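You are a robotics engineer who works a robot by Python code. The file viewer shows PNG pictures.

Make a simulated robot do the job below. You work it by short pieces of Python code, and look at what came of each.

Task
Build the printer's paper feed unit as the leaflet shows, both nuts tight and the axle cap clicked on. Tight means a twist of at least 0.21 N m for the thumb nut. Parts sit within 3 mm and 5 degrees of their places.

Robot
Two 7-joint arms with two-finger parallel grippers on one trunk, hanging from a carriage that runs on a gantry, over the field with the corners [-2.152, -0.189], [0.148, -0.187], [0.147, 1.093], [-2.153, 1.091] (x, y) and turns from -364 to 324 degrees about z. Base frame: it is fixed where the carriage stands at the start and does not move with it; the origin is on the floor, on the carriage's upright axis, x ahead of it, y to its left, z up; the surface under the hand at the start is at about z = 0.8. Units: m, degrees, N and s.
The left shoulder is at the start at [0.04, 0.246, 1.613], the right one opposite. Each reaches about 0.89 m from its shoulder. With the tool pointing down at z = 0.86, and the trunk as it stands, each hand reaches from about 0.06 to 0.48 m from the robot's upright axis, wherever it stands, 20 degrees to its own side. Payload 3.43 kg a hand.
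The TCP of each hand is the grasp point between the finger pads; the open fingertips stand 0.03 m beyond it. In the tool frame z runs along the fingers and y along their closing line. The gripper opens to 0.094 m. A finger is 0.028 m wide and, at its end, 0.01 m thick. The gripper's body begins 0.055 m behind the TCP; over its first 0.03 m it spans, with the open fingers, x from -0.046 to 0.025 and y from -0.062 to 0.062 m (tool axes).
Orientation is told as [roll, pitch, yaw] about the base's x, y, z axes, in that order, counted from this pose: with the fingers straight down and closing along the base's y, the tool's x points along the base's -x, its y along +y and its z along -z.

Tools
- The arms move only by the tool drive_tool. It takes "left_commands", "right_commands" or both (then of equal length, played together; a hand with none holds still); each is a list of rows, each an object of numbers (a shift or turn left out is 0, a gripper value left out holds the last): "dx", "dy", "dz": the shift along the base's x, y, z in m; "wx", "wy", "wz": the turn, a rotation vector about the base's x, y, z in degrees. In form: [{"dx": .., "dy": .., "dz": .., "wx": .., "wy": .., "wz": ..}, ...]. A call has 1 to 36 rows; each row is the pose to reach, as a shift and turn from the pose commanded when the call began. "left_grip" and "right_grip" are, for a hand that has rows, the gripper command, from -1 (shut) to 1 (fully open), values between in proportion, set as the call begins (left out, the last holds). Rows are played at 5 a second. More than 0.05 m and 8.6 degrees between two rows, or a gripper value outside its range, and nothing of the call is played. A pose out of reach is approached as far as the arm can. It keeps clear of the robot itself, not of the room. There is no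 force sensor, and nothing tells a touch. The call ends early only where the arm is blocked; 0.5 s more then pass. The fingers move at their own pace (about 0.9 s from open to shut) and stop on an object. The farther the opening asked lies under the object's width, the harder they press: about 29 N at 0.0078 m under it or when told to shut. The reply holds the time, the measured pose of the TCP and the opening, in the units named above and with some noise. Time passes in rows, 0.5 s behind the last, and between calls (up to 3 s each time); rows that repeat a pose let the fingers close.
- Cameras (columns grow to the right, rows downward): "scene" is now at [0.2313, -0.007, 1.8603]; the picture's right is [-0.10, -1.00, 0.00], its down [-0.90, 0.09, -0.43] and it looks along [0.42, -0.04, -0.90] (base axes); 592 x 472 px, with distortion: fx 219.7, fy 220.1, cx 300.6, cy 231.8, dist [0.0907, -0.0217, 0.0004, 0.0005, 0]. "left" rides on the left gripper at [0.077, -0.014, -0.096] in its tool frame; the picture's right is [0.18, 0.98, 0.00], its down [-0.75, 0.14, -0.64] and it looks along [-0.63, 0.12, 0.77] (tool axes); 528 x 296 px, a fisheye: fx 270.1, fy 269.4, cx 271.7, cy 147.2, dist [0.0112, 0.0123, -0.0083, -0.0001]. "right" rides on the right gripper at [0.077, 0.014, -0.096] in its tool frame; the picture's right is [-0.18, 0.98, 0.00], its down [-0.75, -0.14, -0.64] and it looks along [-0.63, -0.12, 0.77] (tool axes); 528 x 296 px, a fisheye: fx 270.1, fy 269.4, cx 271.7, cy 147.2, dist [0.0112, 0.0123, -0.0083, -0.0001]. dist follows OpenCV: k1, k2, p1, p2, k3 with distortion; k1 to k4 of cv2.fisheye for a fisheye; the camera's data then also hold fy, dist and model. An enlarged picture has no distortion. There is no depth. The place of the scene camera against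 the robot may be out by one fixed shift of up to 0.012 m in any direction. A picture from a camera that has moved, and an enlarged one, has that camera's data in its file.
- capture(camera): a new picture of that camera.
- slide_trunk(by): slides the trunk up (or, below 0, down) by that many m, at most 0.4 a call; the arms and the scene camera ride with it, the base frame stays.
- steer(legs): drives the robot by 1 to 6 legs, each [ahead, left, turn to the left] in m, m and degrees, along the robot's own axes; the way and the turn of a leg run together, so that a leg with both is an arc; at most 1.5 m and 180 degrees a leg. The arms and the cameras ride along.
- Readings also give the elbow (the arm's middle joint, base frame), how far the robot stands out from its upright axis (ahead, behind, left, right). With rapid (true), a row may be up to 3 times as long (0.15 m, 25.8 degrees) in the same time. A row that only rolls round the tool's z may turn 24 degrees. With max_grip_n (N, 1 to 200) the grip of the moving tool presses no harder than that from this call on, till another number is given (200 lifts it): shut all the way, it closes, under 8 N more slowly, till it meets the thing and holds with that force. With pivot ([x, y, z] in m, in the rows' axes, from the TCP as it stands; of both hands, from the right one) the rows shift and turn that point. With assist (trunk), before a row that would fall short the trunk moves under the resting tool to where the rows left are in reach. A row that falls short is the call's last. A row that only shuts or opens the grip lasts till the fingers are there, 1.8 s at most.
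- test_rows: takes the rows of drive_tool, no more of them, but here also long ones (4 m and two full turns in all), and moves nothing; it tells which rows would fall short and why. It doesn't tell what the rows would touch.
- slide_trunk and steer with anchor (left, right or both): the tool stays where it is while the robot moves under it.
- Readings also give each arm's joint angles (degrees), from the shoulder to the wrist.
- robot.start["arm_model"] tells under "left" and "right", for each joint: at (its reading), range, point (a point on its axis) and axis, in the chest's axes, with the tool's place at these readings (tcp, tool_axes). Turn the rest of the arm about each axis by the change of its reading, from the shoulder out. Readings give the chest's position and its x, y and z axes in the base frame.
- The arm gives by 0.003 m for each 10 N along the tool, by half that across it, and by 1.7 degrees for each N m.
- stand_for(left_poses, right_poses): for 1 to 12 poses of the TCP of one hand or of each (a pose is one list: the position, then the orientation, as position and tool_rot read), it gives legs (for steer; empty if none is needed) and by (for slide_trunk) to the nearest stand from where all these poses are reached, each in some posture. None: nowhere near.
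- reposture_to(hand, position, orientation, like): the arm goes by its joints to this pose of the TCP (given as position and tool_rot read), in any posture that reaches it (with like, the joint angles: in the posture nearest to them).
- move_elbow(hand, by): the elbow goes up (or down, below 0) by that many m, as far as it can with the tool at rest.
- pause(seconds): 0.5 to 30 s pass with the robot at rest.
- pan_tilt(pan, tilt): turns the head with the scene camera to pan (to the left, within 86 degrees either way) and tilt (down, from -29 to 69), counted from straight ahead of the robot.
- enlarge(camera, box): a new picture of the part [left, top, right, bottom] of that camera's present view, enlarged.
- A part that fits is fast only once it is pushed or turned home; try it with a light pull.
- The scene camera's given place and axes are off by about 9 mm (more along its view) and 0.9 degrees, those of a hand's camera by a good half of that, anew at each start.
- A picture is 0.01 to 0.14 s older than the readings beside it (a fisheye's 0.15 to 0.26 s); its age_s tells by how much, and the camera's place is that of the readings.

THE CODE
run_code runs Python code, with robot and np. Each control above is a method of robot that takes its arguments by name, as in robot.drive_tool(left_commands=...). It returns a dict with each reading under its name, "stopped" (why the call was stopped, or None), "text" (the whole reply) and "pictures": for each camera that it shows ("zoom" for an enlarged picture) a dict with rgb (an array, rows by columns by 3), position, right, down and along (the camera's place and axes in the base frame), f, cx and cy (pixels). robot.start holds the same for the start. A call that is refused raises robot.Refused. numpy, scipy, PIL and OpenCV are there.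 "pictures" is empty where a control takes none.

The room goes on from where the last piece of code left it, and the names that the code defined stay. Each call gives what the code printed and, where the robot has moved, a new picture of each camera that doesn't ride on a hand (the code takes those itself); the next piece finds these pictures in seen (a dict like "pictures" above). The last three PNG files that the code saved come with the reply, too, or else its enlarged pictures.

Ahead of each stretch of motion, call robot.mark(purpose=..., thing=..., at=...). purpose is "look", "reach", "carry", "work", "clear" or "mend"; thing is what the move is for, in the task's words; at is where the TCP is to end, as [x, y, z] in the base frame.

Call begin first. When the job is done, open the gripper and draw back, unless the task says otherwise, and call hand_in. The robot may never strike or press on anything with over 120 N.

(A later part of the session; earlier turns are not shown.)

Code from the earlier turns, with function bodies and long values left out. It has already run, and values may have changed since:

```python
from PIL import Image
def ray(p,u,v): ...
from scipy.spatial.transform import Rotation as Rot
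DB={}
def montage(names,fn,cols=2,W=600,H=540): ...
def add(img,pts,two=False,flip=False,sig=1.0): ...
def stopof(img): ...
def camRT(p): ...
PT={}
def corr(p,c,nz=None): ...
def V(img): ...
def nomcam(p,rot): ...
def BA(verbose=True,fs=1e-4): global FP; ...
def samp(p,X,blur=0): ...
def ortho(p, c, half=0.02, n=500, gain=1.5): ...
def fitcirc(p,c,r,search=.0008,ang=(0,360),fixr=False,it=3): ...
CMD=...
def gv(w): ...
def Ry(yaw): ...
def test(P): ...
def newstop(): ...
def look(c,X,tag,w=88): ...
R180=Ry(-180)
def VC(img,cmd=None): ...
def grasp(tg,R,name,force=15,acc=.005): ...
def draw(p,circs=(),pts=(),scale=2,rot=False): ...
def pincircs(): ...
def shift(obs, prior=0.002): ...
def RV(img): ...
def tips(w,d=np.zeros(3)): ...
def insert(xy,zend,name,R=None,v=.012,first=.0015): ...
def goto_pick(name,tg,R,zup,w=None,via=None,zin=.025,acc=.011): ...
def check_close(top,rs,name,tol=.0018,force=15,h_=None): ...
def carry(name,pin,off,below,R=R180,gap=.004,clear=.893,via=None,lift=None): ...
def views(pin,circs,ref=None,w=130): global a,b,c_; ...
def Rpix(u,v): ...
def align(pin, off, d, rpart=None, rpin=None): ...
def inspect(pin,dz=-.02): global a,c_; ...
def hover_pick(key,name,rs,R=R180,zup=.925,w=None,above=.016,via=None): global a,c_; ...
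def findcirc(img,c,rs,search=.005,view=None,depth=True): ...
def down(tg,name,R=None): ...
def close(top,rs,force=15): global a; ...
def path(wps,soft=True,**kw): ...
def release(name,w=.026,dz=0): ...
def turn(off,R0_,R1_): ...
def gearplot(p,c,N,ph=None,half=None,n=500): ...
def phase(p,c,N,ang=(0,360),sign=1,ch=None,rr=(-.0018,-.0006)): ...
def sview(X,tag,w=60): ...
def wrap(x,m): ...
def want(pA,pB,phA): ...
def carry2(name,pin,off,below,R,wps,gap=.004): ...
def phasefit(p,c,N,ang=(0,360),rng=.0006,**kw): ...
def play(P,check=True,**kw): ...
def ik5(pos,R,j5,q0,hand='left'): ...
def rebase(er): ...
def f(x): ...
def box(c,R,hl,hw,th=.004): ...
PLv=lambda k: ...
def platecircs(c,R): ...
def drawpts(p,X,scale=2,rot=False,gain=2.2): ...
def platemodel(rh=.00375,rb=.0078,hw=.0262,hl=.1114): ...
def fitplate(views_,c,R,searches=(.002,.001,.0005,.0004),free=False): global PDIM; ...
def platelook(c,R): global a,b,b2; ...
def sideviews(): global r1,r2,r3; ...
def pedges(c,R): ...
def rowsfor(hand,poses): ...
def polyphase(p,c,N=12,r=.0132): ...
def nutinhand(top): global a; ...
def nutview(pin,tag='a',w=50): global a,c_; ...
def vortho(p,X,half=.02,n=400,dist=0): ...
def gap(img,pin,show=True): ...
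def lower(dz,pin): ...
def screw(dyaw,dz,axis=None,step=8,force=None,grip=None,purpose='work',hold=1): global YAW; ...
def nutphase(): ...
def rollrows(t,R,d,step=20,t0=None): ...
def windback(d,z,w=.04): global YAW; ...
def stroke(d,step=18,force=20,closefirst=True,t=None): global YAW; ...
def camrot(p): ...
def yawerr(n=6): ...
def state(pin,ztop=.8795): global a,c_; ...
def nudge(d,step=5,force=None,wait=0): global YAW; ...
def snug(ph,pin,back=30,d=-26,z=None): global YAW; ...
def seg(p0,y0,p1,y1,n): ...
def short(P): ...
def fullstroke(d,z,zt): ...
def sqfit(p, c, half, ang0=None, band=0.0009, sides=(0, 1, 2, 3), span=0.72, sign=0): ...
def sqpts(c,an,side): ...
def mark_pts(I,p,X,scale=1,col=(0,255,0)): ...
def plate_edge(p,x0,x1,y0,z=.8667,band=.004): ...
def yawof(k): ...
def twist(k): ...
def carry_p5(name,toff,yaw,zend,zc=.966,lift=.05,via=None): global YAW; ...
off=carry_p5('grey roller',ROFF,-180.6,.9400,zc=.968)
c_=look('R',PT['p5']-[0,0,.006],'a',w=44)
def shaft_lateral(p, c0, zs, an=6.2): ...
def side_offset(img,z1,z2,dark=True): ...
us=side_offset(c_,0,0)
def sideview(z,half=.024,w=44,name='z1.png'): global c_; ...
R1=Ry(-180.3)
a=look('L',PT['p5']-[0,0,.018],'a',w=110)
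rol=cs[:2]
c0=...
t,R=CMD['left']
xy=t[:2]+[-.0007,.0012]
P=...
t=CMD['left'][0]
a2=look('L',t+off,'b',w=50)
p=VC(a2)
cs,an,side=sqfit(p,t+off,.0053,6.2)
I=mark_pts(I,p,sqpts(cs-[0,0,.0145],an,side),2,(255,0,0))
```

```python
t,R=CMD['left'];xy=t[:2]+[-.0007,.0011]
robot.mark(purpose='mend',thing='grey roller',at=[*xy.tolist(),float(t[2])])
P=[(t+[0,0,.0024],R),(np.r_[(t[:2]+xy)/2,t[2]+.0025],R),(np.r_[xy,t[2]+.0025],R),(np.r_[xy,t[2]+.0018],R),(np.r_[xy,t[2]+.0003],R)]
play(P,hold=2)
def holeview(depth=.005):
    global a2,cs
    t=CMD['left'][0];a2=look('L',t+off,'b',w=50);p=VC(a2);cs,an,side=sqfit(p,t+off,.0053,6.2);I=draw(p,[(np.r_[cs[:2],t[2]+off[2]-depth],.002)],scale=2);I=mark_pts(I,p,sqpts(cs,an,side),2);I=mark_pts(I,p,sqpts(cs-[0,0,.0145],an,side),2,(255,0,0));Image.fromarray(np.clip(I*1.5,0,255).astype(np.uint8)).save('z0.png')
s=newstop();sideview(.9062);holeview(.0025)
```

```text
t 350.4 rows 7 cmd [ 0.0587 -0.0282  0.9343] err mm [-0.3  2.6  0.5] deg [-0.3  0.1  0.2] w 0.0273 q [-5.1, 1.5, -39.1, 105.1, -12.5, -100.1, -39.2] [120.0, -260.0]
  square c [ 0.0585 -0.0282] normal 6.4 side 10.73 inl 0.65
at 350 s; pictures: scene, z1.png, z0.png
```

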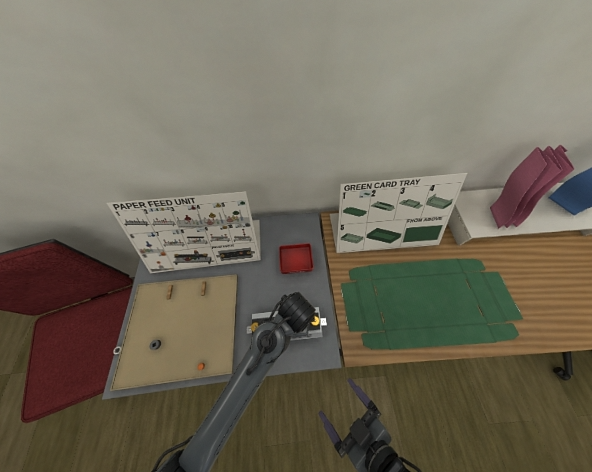

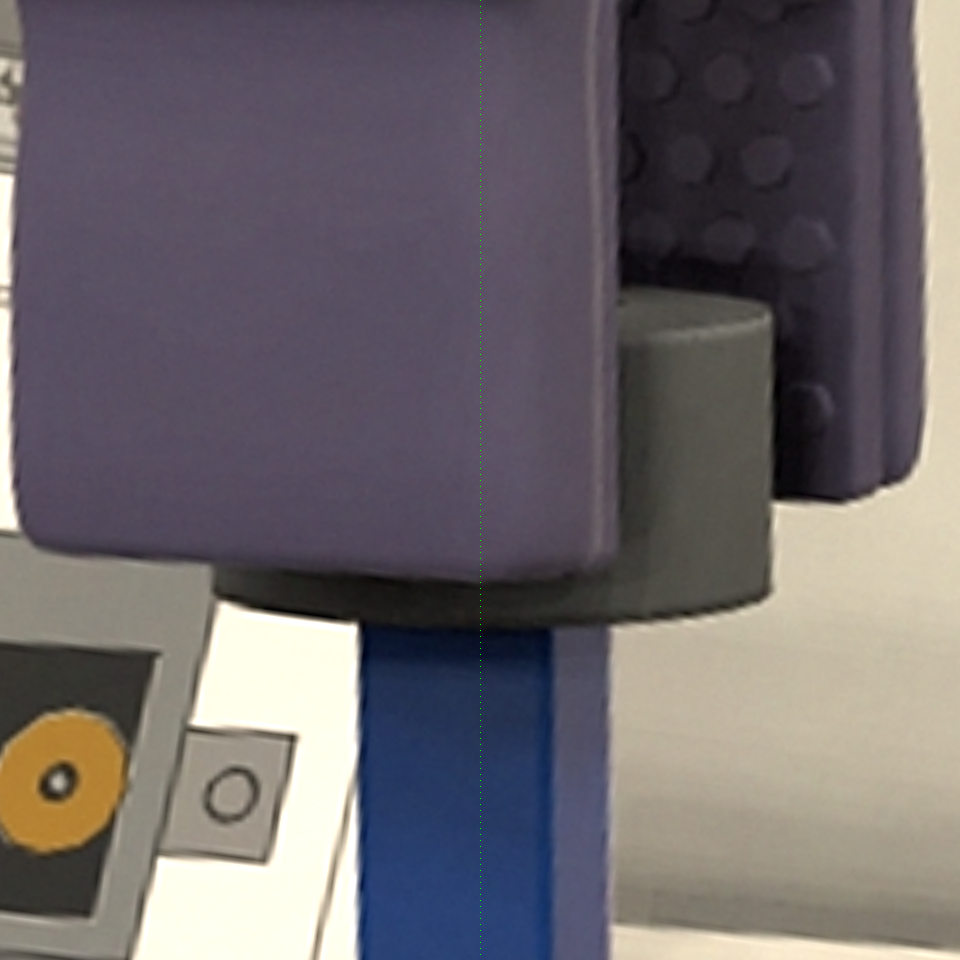

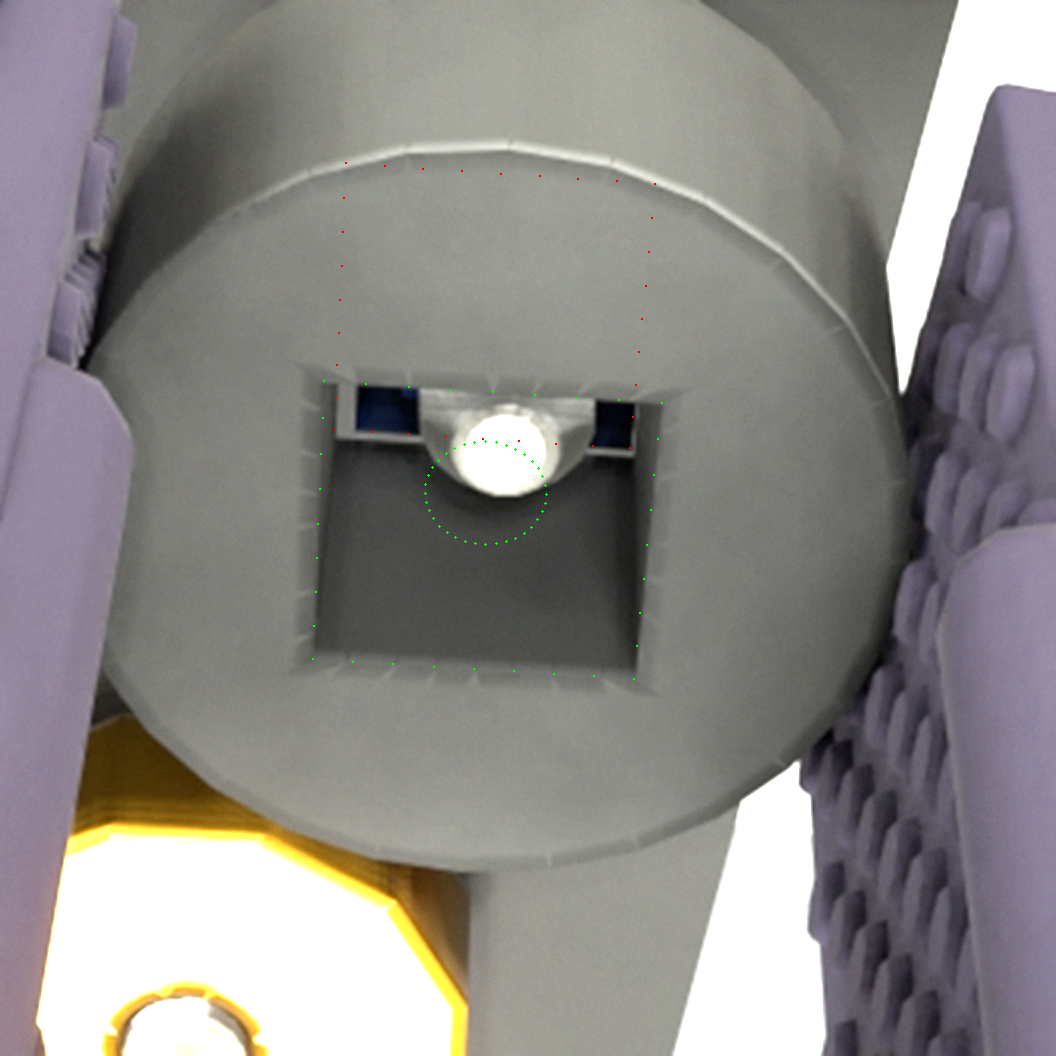

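```python
t,R=CMD['left'];xy=t[:2]+[.0009,-.0006]
insert(xy,.9000,'grey roller',v=.007)
s=newstop();sideview(.878)
t=CMD['left'][0];a=look('L',t+off,'a',w=100);Image.fromarray(draw(VC(a),[(t+off,.0139)],scale=1)).save('z0.png')
```

```text
t 352.6 rows 9 cmd [ 0.0596 -0.0288  0.9   ] err mm [1.  1.8 2.6] deg [-0.2  0.1  0.2] w 0.0273 q [-4.6, 2.5, -39.4, 100.0, -12.5, -94.8, -38.7] [160.0, -280.0]
at 353 s; pictures: scene, z1.png, z0.png
```

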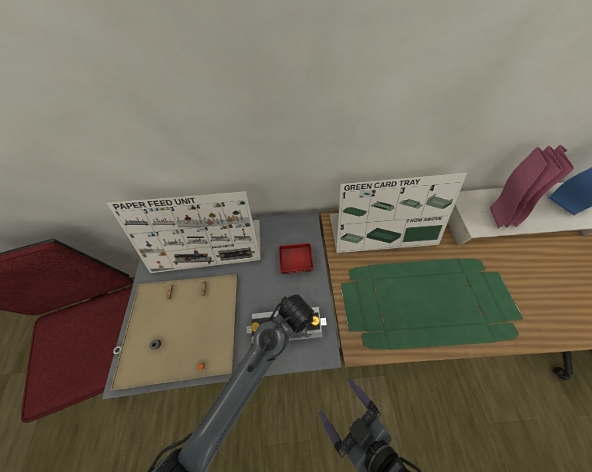

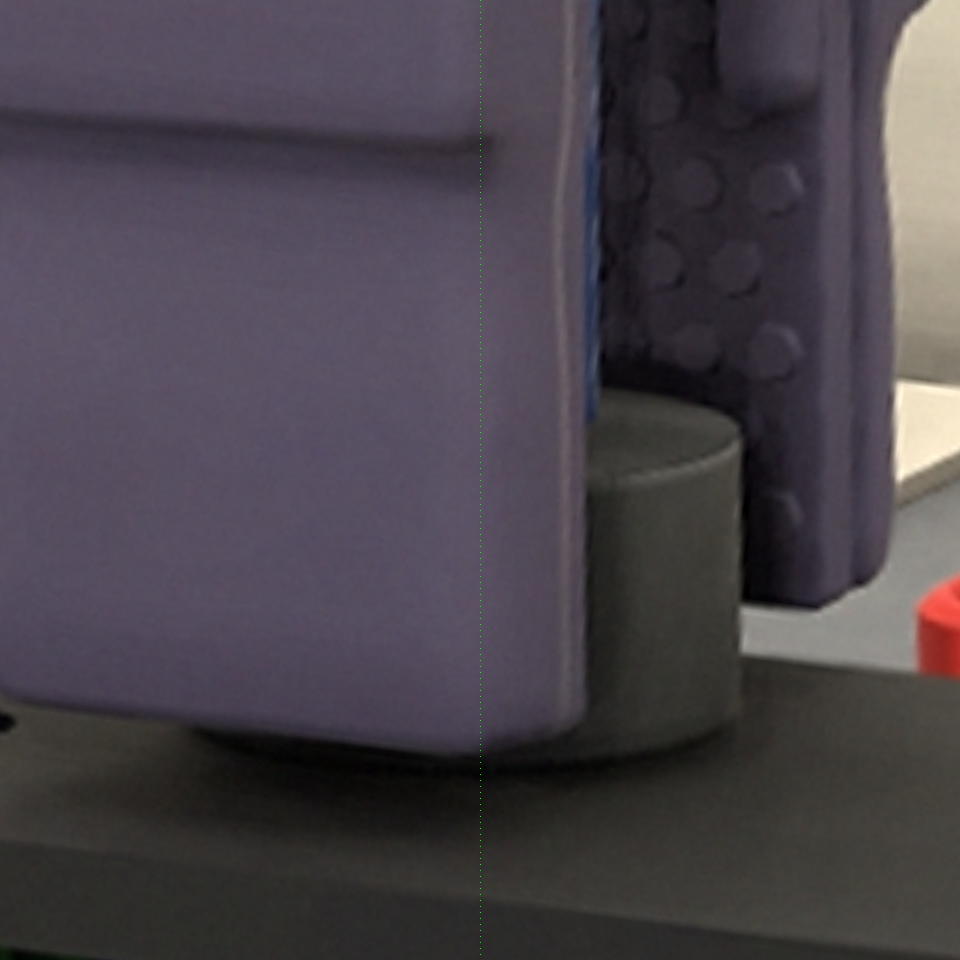

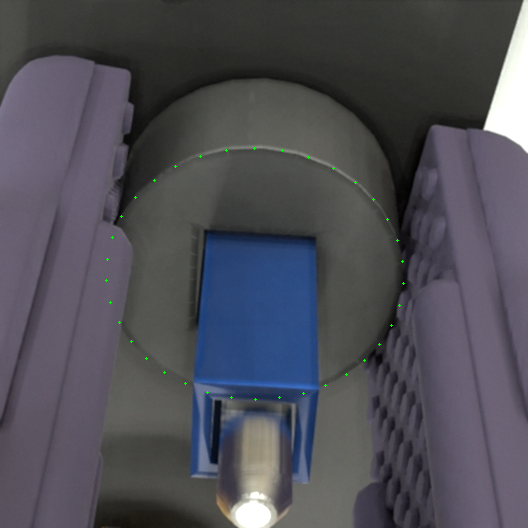

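```python
t,R=CMD['left'];H=np.r_[PT['ring'][:2]+[.005,-.001],PT['ring'][2]+.047]
wps=[(t+[0,0,.06],R),([.3,-.04,.95],R180),(H+[-.02,0,.045],R180),(H+[0,0,.015],R180),(H,R180)]
P=path(wps,v=.045,acc=.011,rad=.02);print(len(P),short(P))
if short(P)=='ok':
    release('grey roller',.04)
    robot.mark(purpose='reach',thing='white ring',at=H.tolist());play(P,hold=2,grip=gv(.036));YAW=-180
    s=newstop();a=look('L',PT['ring'],'a',w=100);sideview(.888,half=.028,w=60)
    c=findcirc(a,PT['ring'],[.011,.0075]);print((c-PT['ring'])*1000)
    Image.fromarray(draw(VC(a),[(c,.011),(c,.0075)],scale=2)).save('z0.png')
```

```text
21 ok
t 358.0 rows 23 cmd [ 0.6591 -0.0102  0.8541] err mm [-0.7  2.7  0.4] deg [-0.2  0.1 -0.1] w 0.036 q [3.3, 7.2, 56.7, 78.4, -19.5, -86.0, -128.2] [150.0, -360.0]
  circ [ 0.6562 -0.0114  0.8071] D 21.86 q 0.89
  circ [ 0.6561 -0.0114  0.8071] D 14.88 q 0.96
  by size [ 0.6556 -0.0115  0.8062]
[ 1.9977 -2.1767 -0.    ]
at 358 s; pictures: scene, z1.png, z0.png
```

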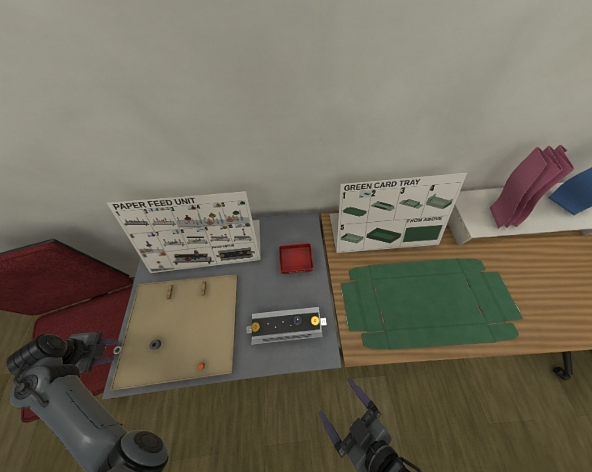

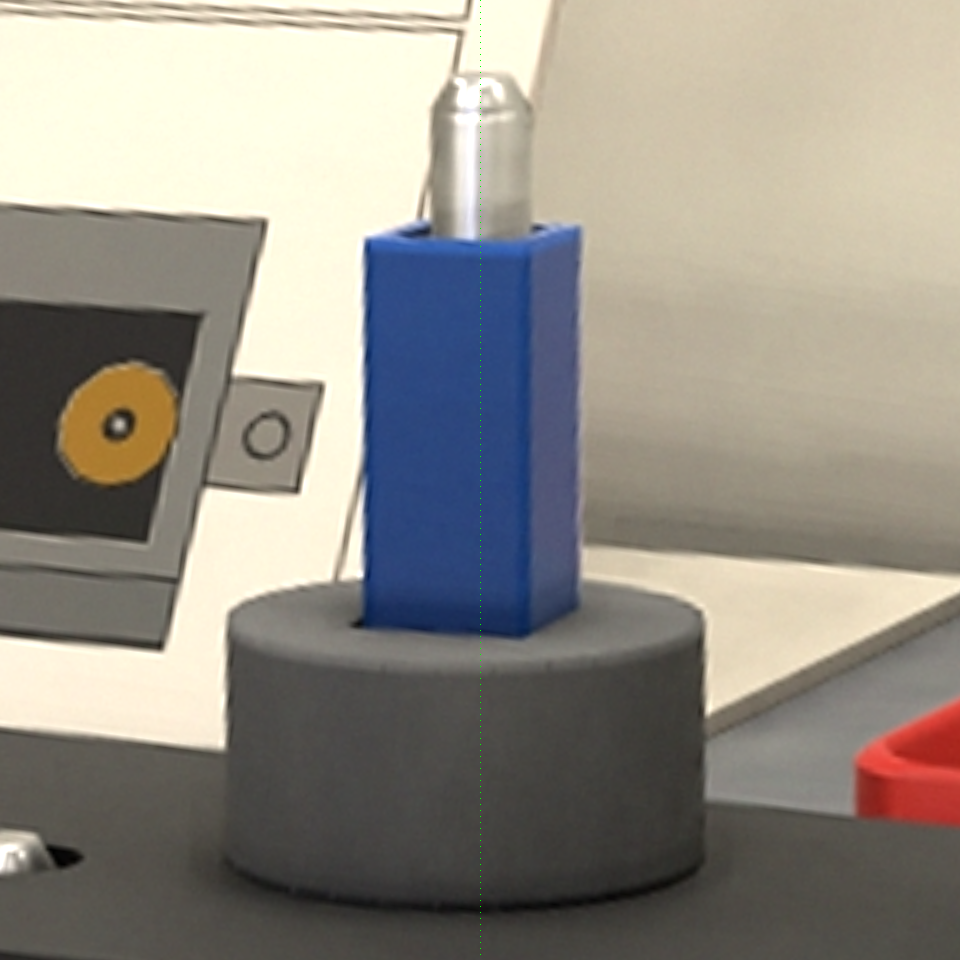

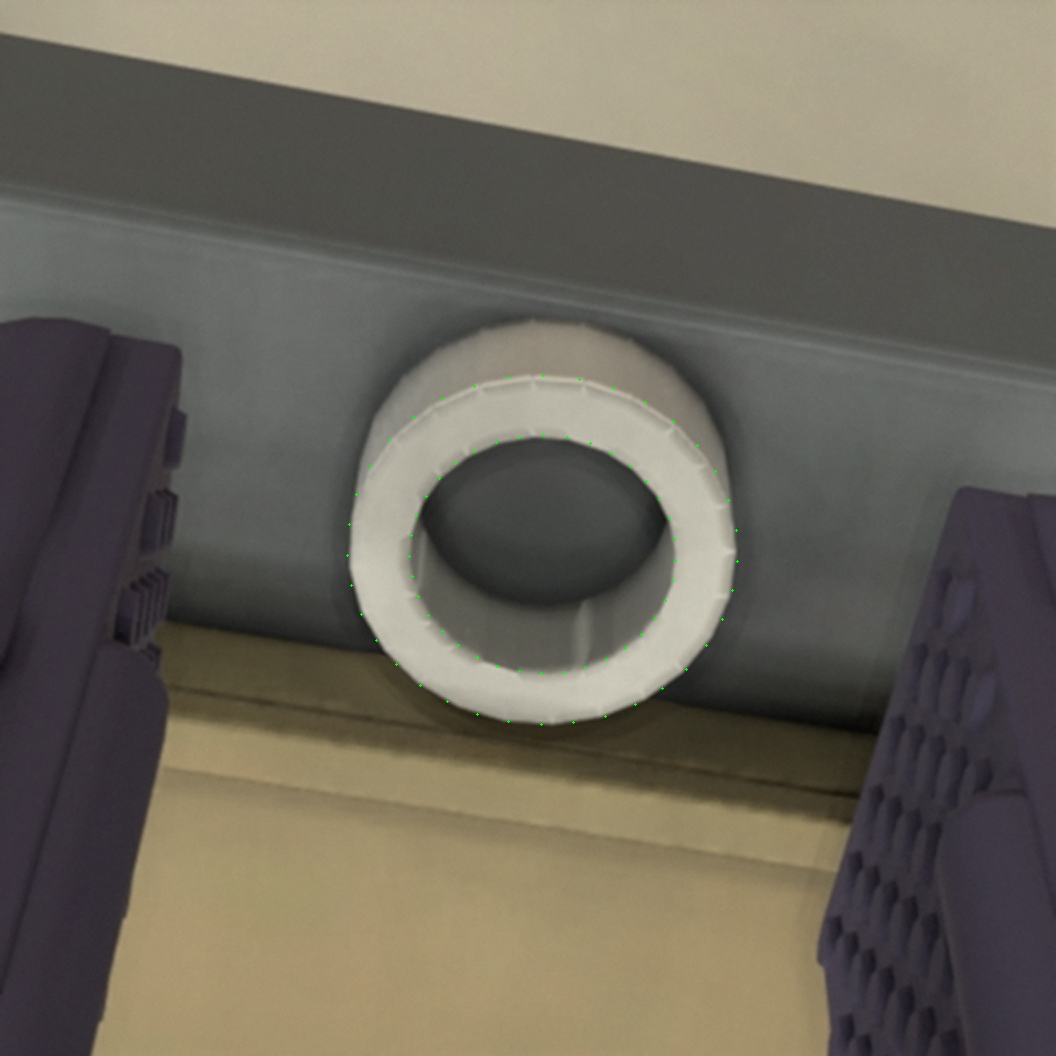

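```python
p=VC(a)
def hit(p,u,v,z): o,d=ray(p,u/2,v/2);return o+d*(z-o[2])/d[2]
for (u,v,z,nm) in [(200,626,.798,'rim foot'),(850,730,.798,'rim foot'),(200,712,.8085,'rim top outer'),(830,818,.8085,'rim top outer'),(200,773,.8085,'rim top inner'),(800,866,.8085,'rim top inner'),(200,225,.798,'table edge'),(900,358,.798,'table edge')]: print(nm,hit(p,u,v,z))
c=findcirc(a,[.6556,-.0115,.8062],[.011,.0075],.001)
cb,rb,q=fitcirc(p,[.6556,-.0115,.7982],.0075,.0008);print(cb,rb,q)
I=draw(p,[(c,.011),(c-[0,0,.008],.011),(c-[0,0,.008],.0075)],scale=2);Image.fromarray(I).save('z0.png')
```

```text
rim foot [0.6426 0.0076 0.798 ]
rim foot [ 0.643  -0.0334  0.798 ]
rim top outer [0.6432 0.0065 0.8085]
rim top outer [ 0.643  -0.0314  0.8085]
rim top inner [0.639  0.006  0.8085]
rim top inner [ 0.6392 -0.0304  0.8085]
table edge [0.6679 0.0102 0.798 ]
table edge [ 0.6677 -0.03    0.798 ]
  circ [ 0.6557 -0.0114  0.8062] D 22.01 q 0.89
  circ [ 0.6556 -0.0115  0.8062] D 14.98 q 0.97
  by size [ 0.6556 -0.0115  0.8061]
[ 0.6556 -0.0115  0.7982] 0.007591975112743175 0.34722222222222227
at 358 s; pictures: z0.png
```

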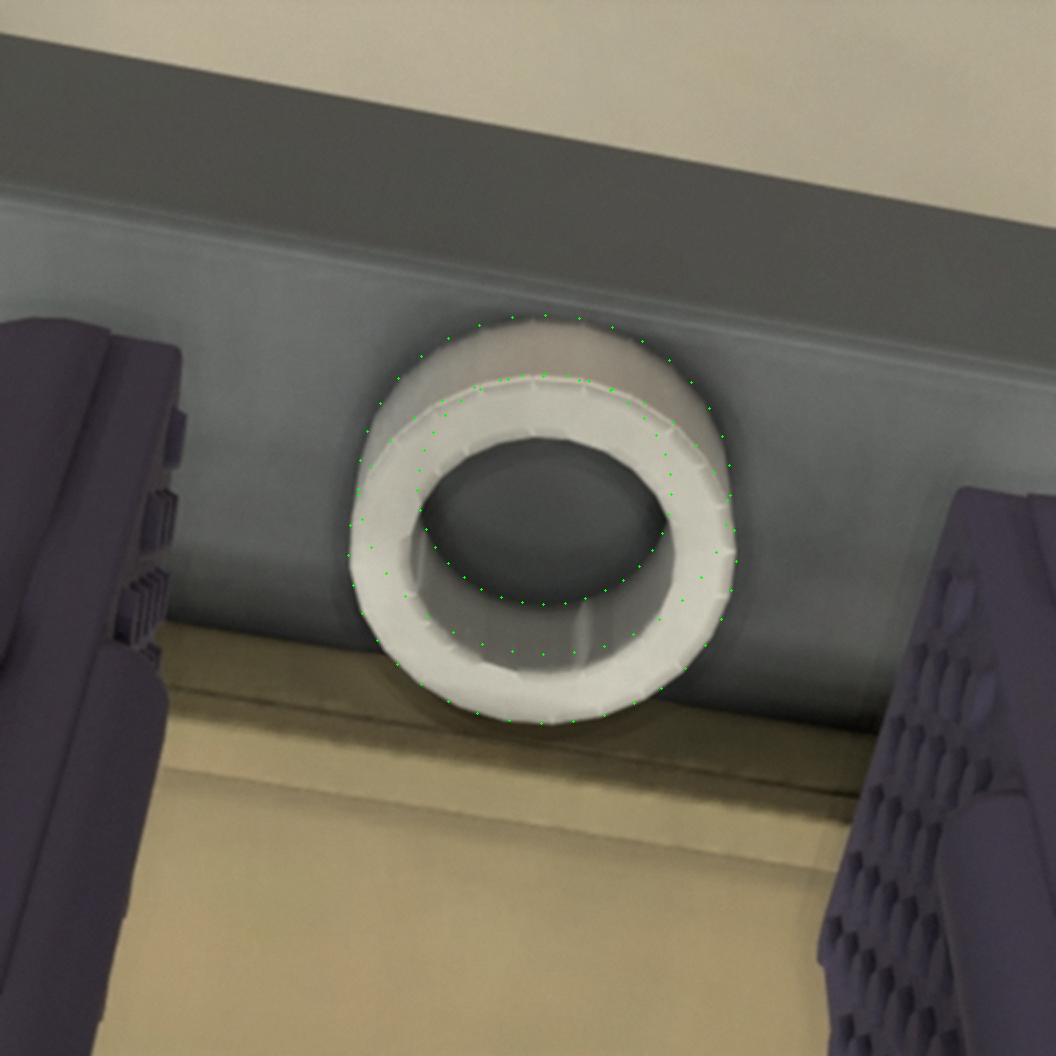

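```python
down([.6596,-.0114,.8306],'white ring')
s=newstop();t=CMD['left'][0];a=look('L',[.6556,-.0115,.8062],'a');c=findcirc(a,[.6556,-.0115,.8062],[.011,.0075],.003);print((c-t)*1000)
ims=[draw(VC(a),[(c,.011),(c,.0075)],scale=1)]
if abs(c[1]-t[1])<.002:
    play([CMD['left']],grip=-1,force=12,hold=0)
    s=newstop();a=look('L',c,'a');c=findcirc(a,c,[.011,.0075],.002);print('held',(c-t)*1000);ims.append(draw(VC(a),[(c,.011),(c,.0075)],scale=1))
montage(ims,'z0.png')
```

```text
t 359.6 rows 7 cmd [ 0.6596 -0.0114  0.8306] err mm [0.4 2.7 0.7] deg [-0.   0.1 -0. ] w 0.036 q [3.2, 9.0, 55.0, 72.8, -18.7, -81.6, -127.5] [150.0, -360.0]
  circ [ 0.6539 -0.01    0.8062] D 21.96 q 0.75
  circ [ 0.6538 -0.01    0.8062] D 15.07 q 0.97
  by size [ 0.654  -0.01    0.8064]
[ -5.752    1.3956 -24.4   ]
t 361.0 rows 1 cmd [ 0.6596 -0.0114  0.8306] err mm [0.4 2.5 1.1] deg [-0.   0.1 -0. ] w 0.0209 q [3.1, 8.9, 55.0, 73.0, -18.8, -81.6, -127.4] [150.0, -360.0]
  circ [ 0.6535 -0.0116  0.8062] D 22.03 q 0.57
  circ [ 0.6535 -0.0115  0.8062] D 15.15 q 0.75
  by size [ 0.654  -0.0115  0.8069]
held [ -6.1098  -0.139  -24.4   ]
at 361 s; pictures: scene, z0.png
```

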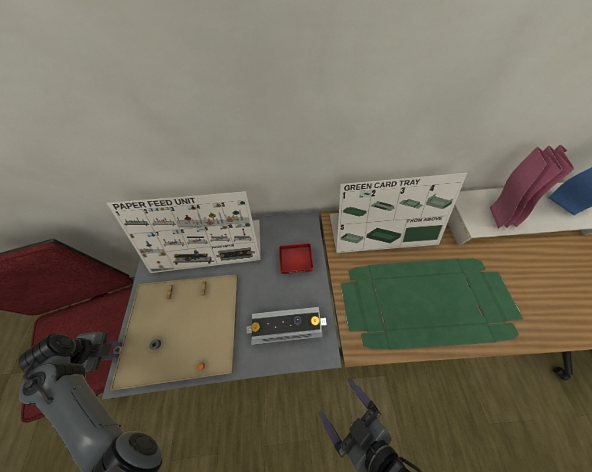

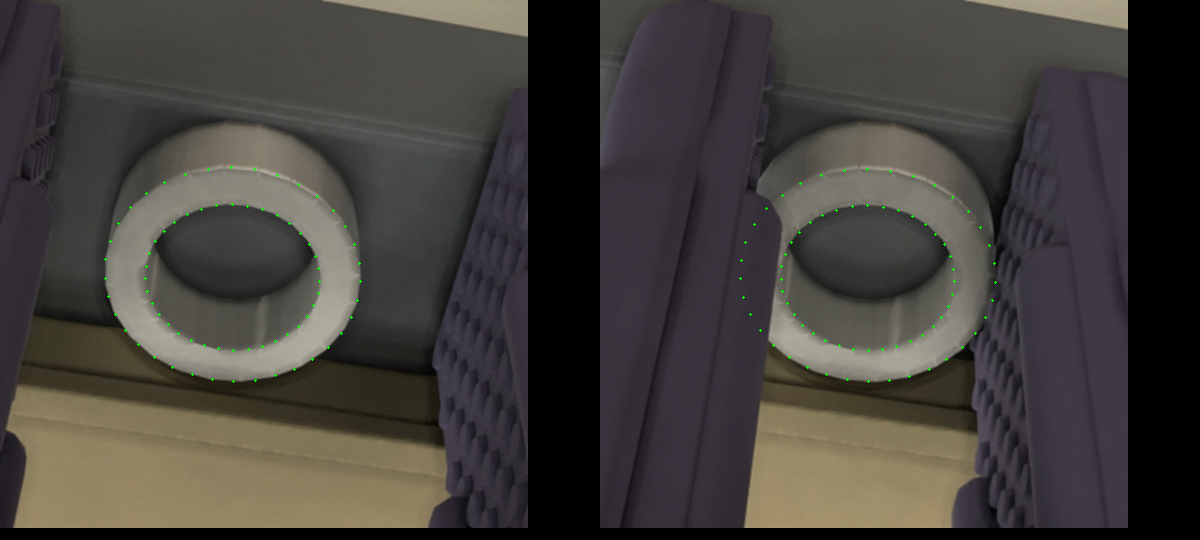

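```python
t,R=CMD['left'];off=np.array([-.0058,-.0001,-.024]);tg=np.r_[np.array([.0600,-.0300])-off[:2],.9374]
wps=[(t+[.002,0,.055],R),([.4,-.03,.94],R),([.2,-.035,.962],R),([tg[0],tg[1],.966],R),(tg+[0,0,.012],R),(tg,R)]
P=path(wps,v=.044,acc=.008,rad=.016);print(len(P),short(P),[p.round(4).tolist() for p,_ in P[-7:]],[p.round(4).tolist() for p,_ in P[:5]])
if short(P)=='ok':
    robot.mark(purpose='carry',thing='white ring',at=tg.tolist());play(P,hold=2)
    s=newstop();sideview(.9062);t=CMD['left'][0];a=look('L',t+off-[0,0,.008],'a',w=70);p=VC(a);c=findcirc(a,t+off,[.011,.0075],.002);print((c-t)*1000)
    I=draw(p,[(c,.011),(c,.0075),(np.r_[c[:2],.9112],.002)],scale=2);I=mark_pts(I,p,sqpts(np.r_[c[:2],.9026],6.2,.01),2,(255,0,0));Image.fromarray(I).save('z0.png')
```

```text
22 ok [[0.1405, -0.0327, 0.9638], [0.1049, -0.0314, 0.9648], [0.0772, -0.0303, 0.9654], [0.0658, -0.0299, 0.9533], [0.0658, -0.0299, 0.9414], [0.0658, -0.0299, 0.9384], [0.0658, -0.0299, 0.9374]] [[0.6597, -0.0114, 0.8346], [0.6602, -0.0114, 0.8464], [0.6609, -0.0114, 0.8662], [0.6486, -0.0123, 0.8882], [0.6138, -0.0148, 0.8955]]
t 365.9 rows 24 cmd [ 0.0658 -0.0299  0.9374] err mm [-0.5  1.8  1. ] deg [-0.   0.1 -0. ] w 0.0209 q [-5.8, 1.1, -37.1, 105.9, -14.1, -100.8, -39.7] [110.0, -20.0]
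  circ [ 0.06   -0.03    0.9134] D 21.93 q 0.58
  circ [ 0.06   -0.03    0.9134] D 15.1 q 0.72
  by size [ 0.0601 -0.0299  0.9136]
[ -5.7954  -0.0664 -24.    ]
at 366 s; pictures: scene, z1.png, z0.png
```

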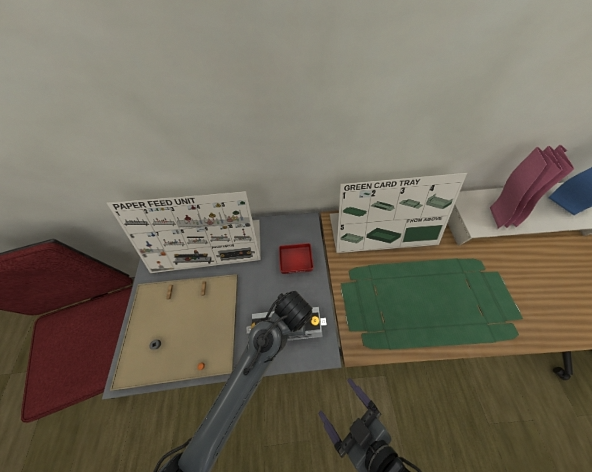

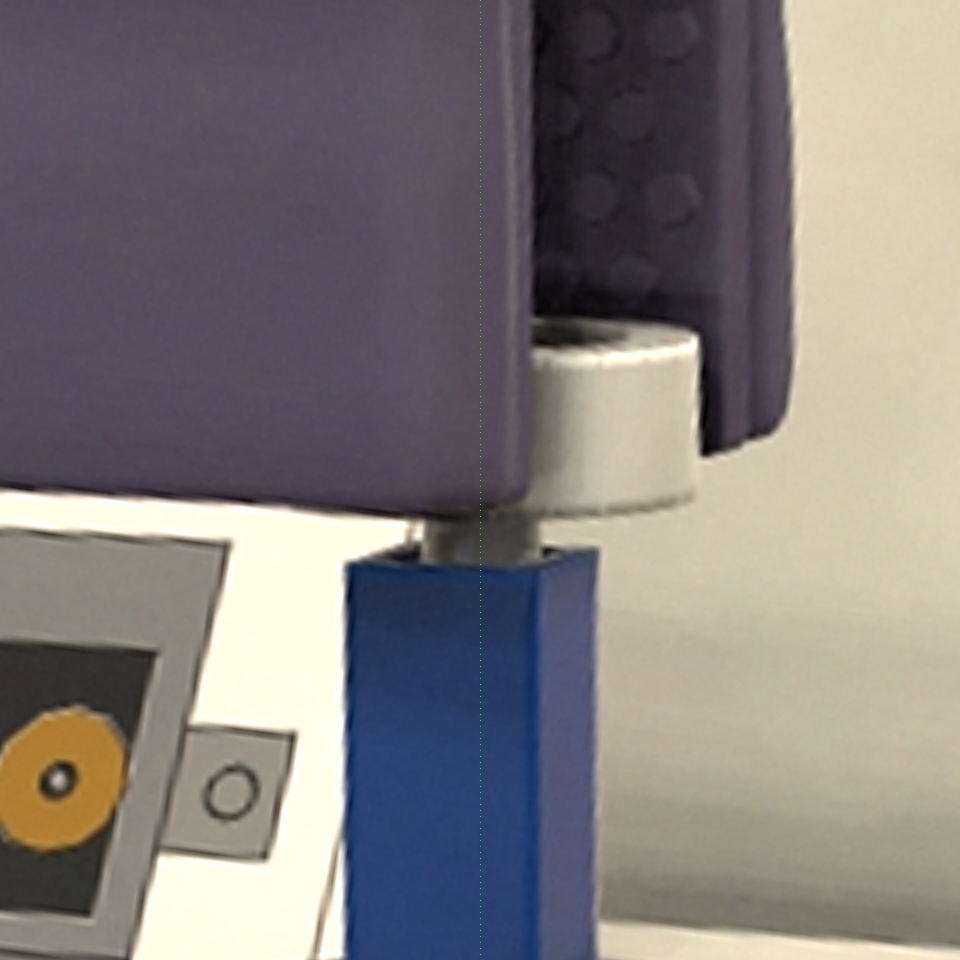

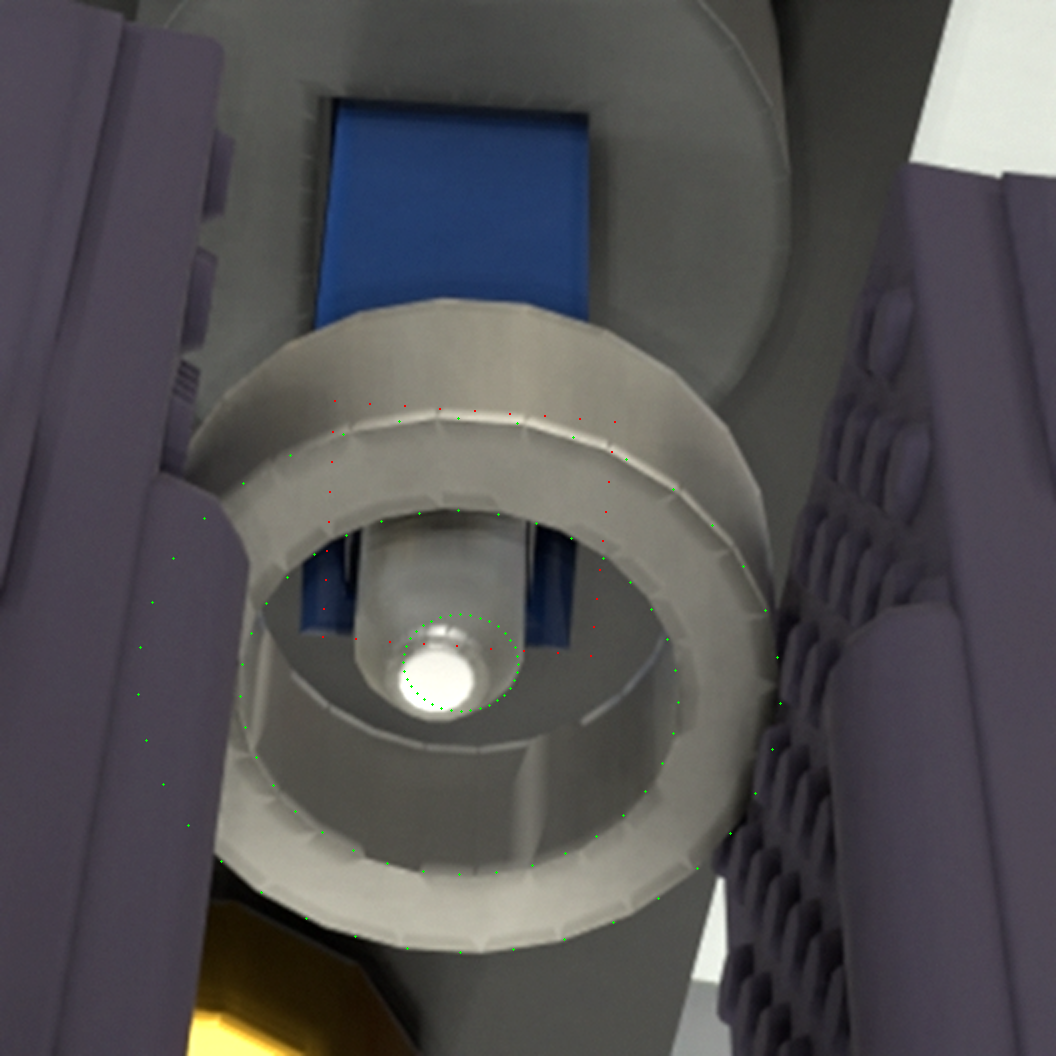

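```python
t,R=CMD['left'];xy=t[:2]+[0,.0008]
robot.mark(purpose='carry',thing='white ring',at=[*xy.tolist(),.9133])
play([(np.r_[xy,t[2]-d_],R) for d_ in (.0007,.0016,.003,.0046,.006)],hold=1)
s=newstop();sideview(.9062);t=CMD['left'][0];a=look('L',t+off-[0,0,.008],'a',w=70);p=VC(a);c=findcirc(a,t+off,[.011,.0075],.002);print((c-t)*1000)
I=draw(p,[(c,.011),(c,.0075),(np.r_[c[:2],.9112],.002)],scale=1);I=mark_pts(I,p,sqpts(np.r_[c[:2],.9026],6.2,.01),1,(255,0,0));Image.fromarray(I).save('z0.png')
```

```text
t 367.4 rows 6 cmd [ 0.0658 -0.0291  0.9314] err mm [ 0.3  1.9 -0.3] deg [-0.   0.1 -0. ] w 0.0203 q [-5.9, 1.6, -37.4, 105.2, -14.1, -99.7, -39.4] [120.0, -270.0]
  circ [ 0.0623 -0.0288  0.9074] D 22.22 q 0.32
  circ [ 0.0622 -0.0291  0.9074] D 15.2 q 0.32
  by size [ 0.0631 -0.0288  0.9087]
[ -3.5043   0.168  -24.    ]
at 367 s; pictures: scene, z1.png, z0.png
```

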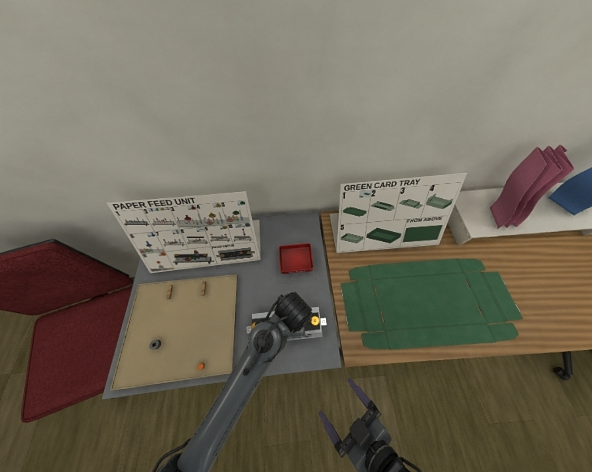

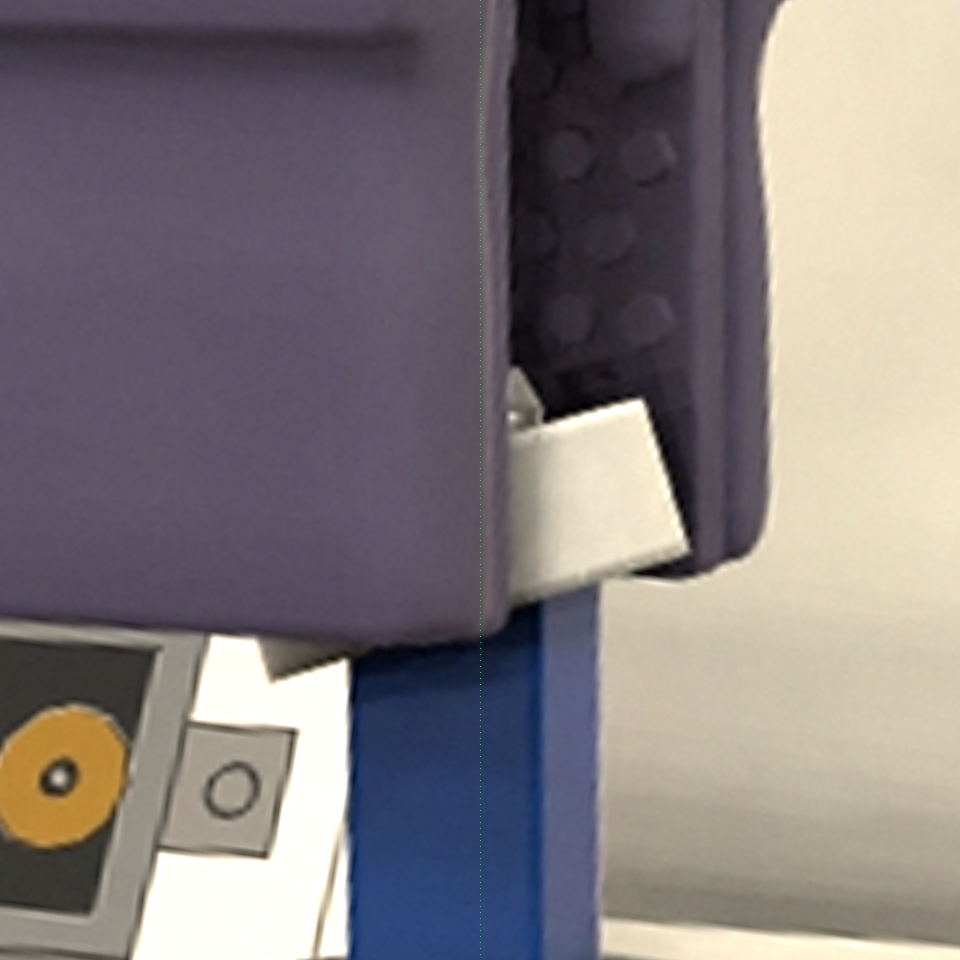

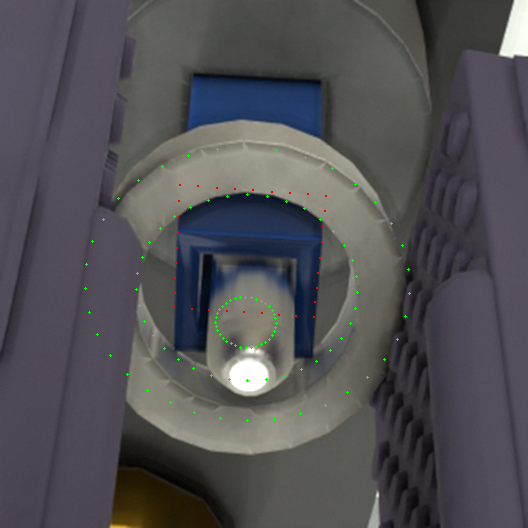

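```python
t,R=CMD['left'];tg=t+[-.0022,0,-.0006]
robot.mark(purpose='mend',thing='white ring',at=tg.tolist())
play([(t+(tg-t)*f,R) for f in (.35,.7,1)],hold=2)
def ringview():
    global a
    s=newstop();sideview(.9062);t=CMD['left'][0];a=look('L',t+off-[0,0,.008],'a',w=70);p=VC(a);c=t+off
    I=draw(p,[(c,.011),(c,.0075)],scale=1);Image.fromarray(I).save('z0.png')
ringview()
```

```text
t 368.8 rows 5 cmd [ 0.0636 -0.0291  0.9308] err mm [1.7 1.5 1.1] deg [-0.2 -0.1 -0.2] w 0.0202 q [-5.5, 1.5, -37.8, 104.9, -14.0, -99.8, -39.0] [120.0, -270.0]
at 369 s; pictures: scene, z1.png, z0.png
```

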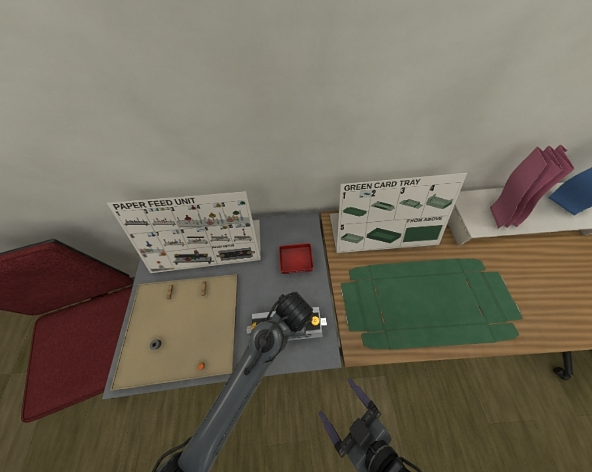

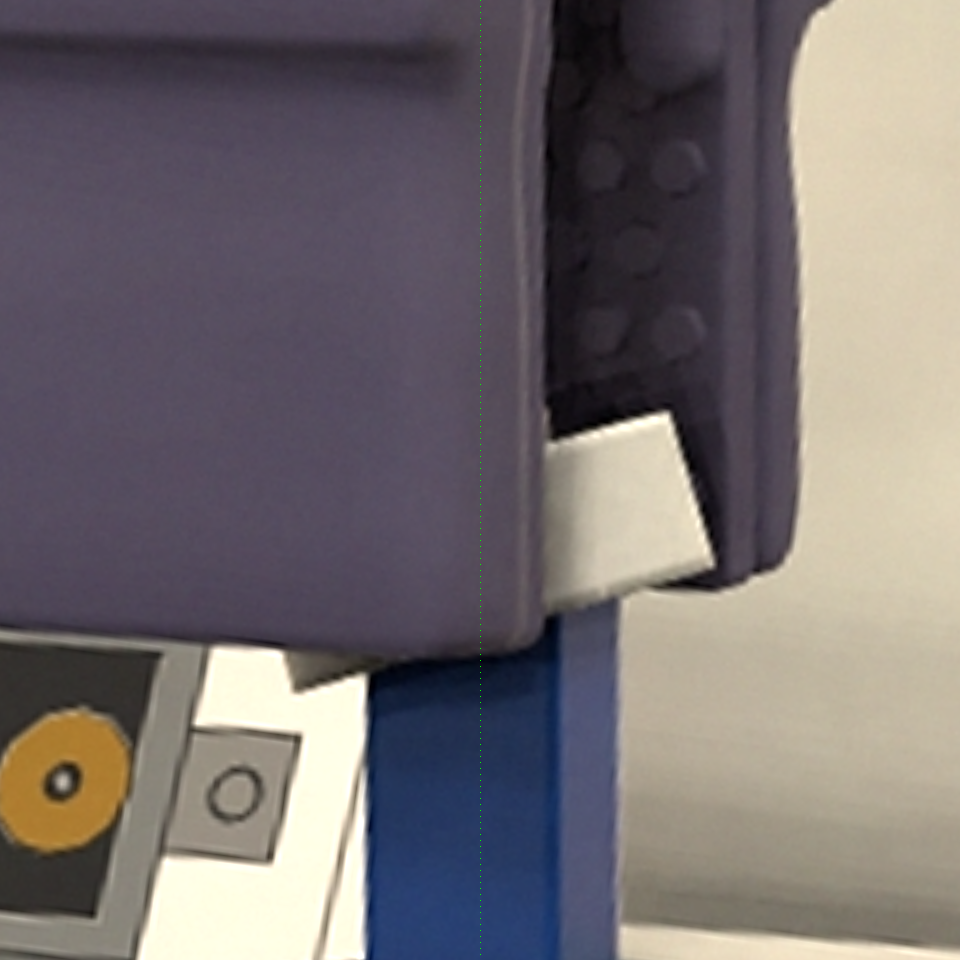

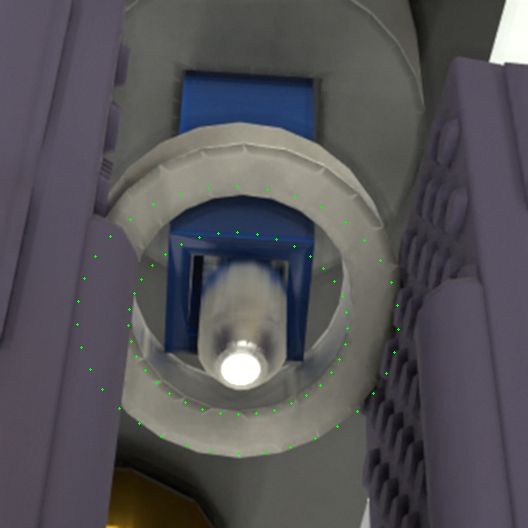

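```python
t,R=CMD['left'];tg=t+[-.0004,0,-.005]
robot.mark(purpose='mend',thing='white ring',at=tg.tolist())
play([(t+[-.0004,0,-.005*f],R) for f in (.2,.45,.75,1)],hold=1)
ringview()
```

```text
t 369.9 rows 5 cmd [ 0.0632 -0.0291  0.9258] err mm [0.8 1.6 2.9] deg [-0.2 -0.1 -0.2] w 0.0202 q [-5.4, 1.6, -37.9, 104.4, -14.0, -99.4, -38.9] [120.0, -270.0]
at 370 s; pictures: scene, z1.png, z0.png
```

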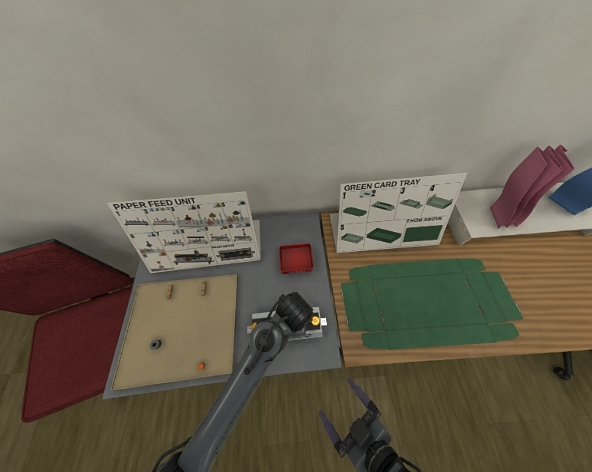

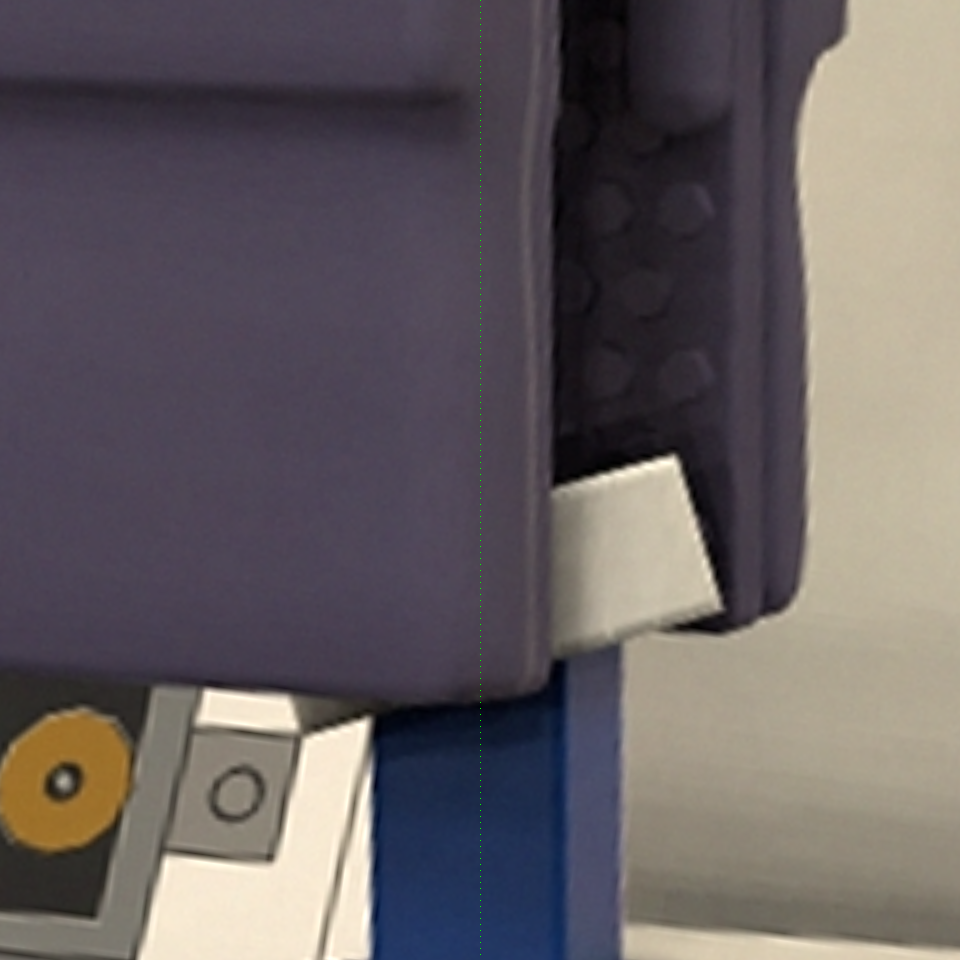

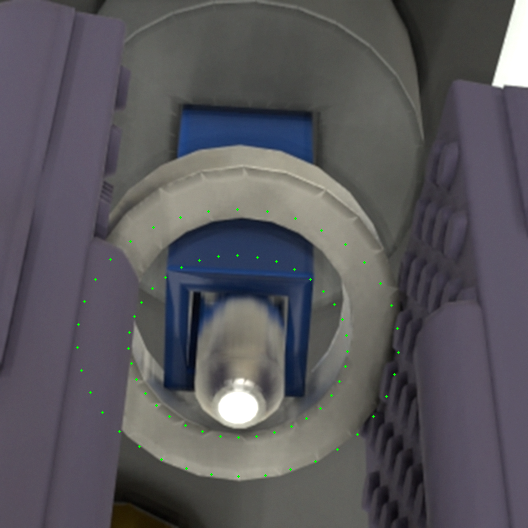

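```python
t,R=CMD['left'];tf=t+[0,0,.0032];rel=np.array([-.0053,0,-.0284]);piv=tf+rel;print(piv)
def tip(al,pv): 
    Q=Rot.from_euler('y',al,degrees=True).as_matrix();return (pv-Q@rel,Q@R)
for al in (-8,-12,-15,-18):
    P=[(tf,R)]+[tip(al*f,piv-[0,0,.002*f]) for f in (.2,.45,.7,.9,1)]+[tip(al,np.r_[piv[:2],z]) for z in (.895,.89,.8845)]
    print(al,short(P))
```

```text
[ 0.0579 -0.0291  0.9006]
-8 ok
-12 ok
-15 ok
-18 ok
at 370 s; pictures: scene
```

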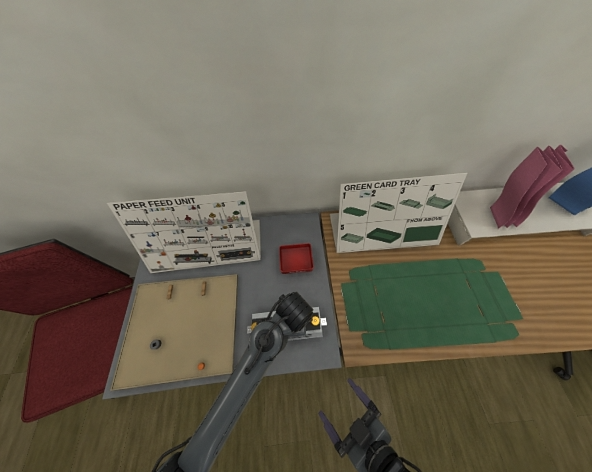

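```python
al=-17
P=[(t+[0,0,.002],R),(tf,R)]+[tip(al*f,piv+[.001*f,0,-.0015*f]) for f in (.1,.27,.48,.69,.87,.97,1)]
robot.mark(purpose='mend',thing='white ring',at=P[-1][0].tolist());play(P,hold=1);piv2=piv+[.001,0,-.0015]
s=newstop();sideview(.9);a=look('L',piv2,'a',w=70);Image.fromarray(draw(VC(a),[(piv2+[0,0,.004],.011),(piv2+[0,0,.004],.0075)],scale=1)).save('z0.png')
```

```text
t 372.9 rows 10 cmd [ 0.0557 -0.0291  0.9278] err mm [0.4 2.5 1. ] deg [-0.3  0.1 -0.2] w 0.0202 q [12.7, 5.9, -64.8, 94.9, 16.1, -111.0, -44.2] [160.0, 0.0]
at 373 s; pictures: scene, z1.png, z0.png
```

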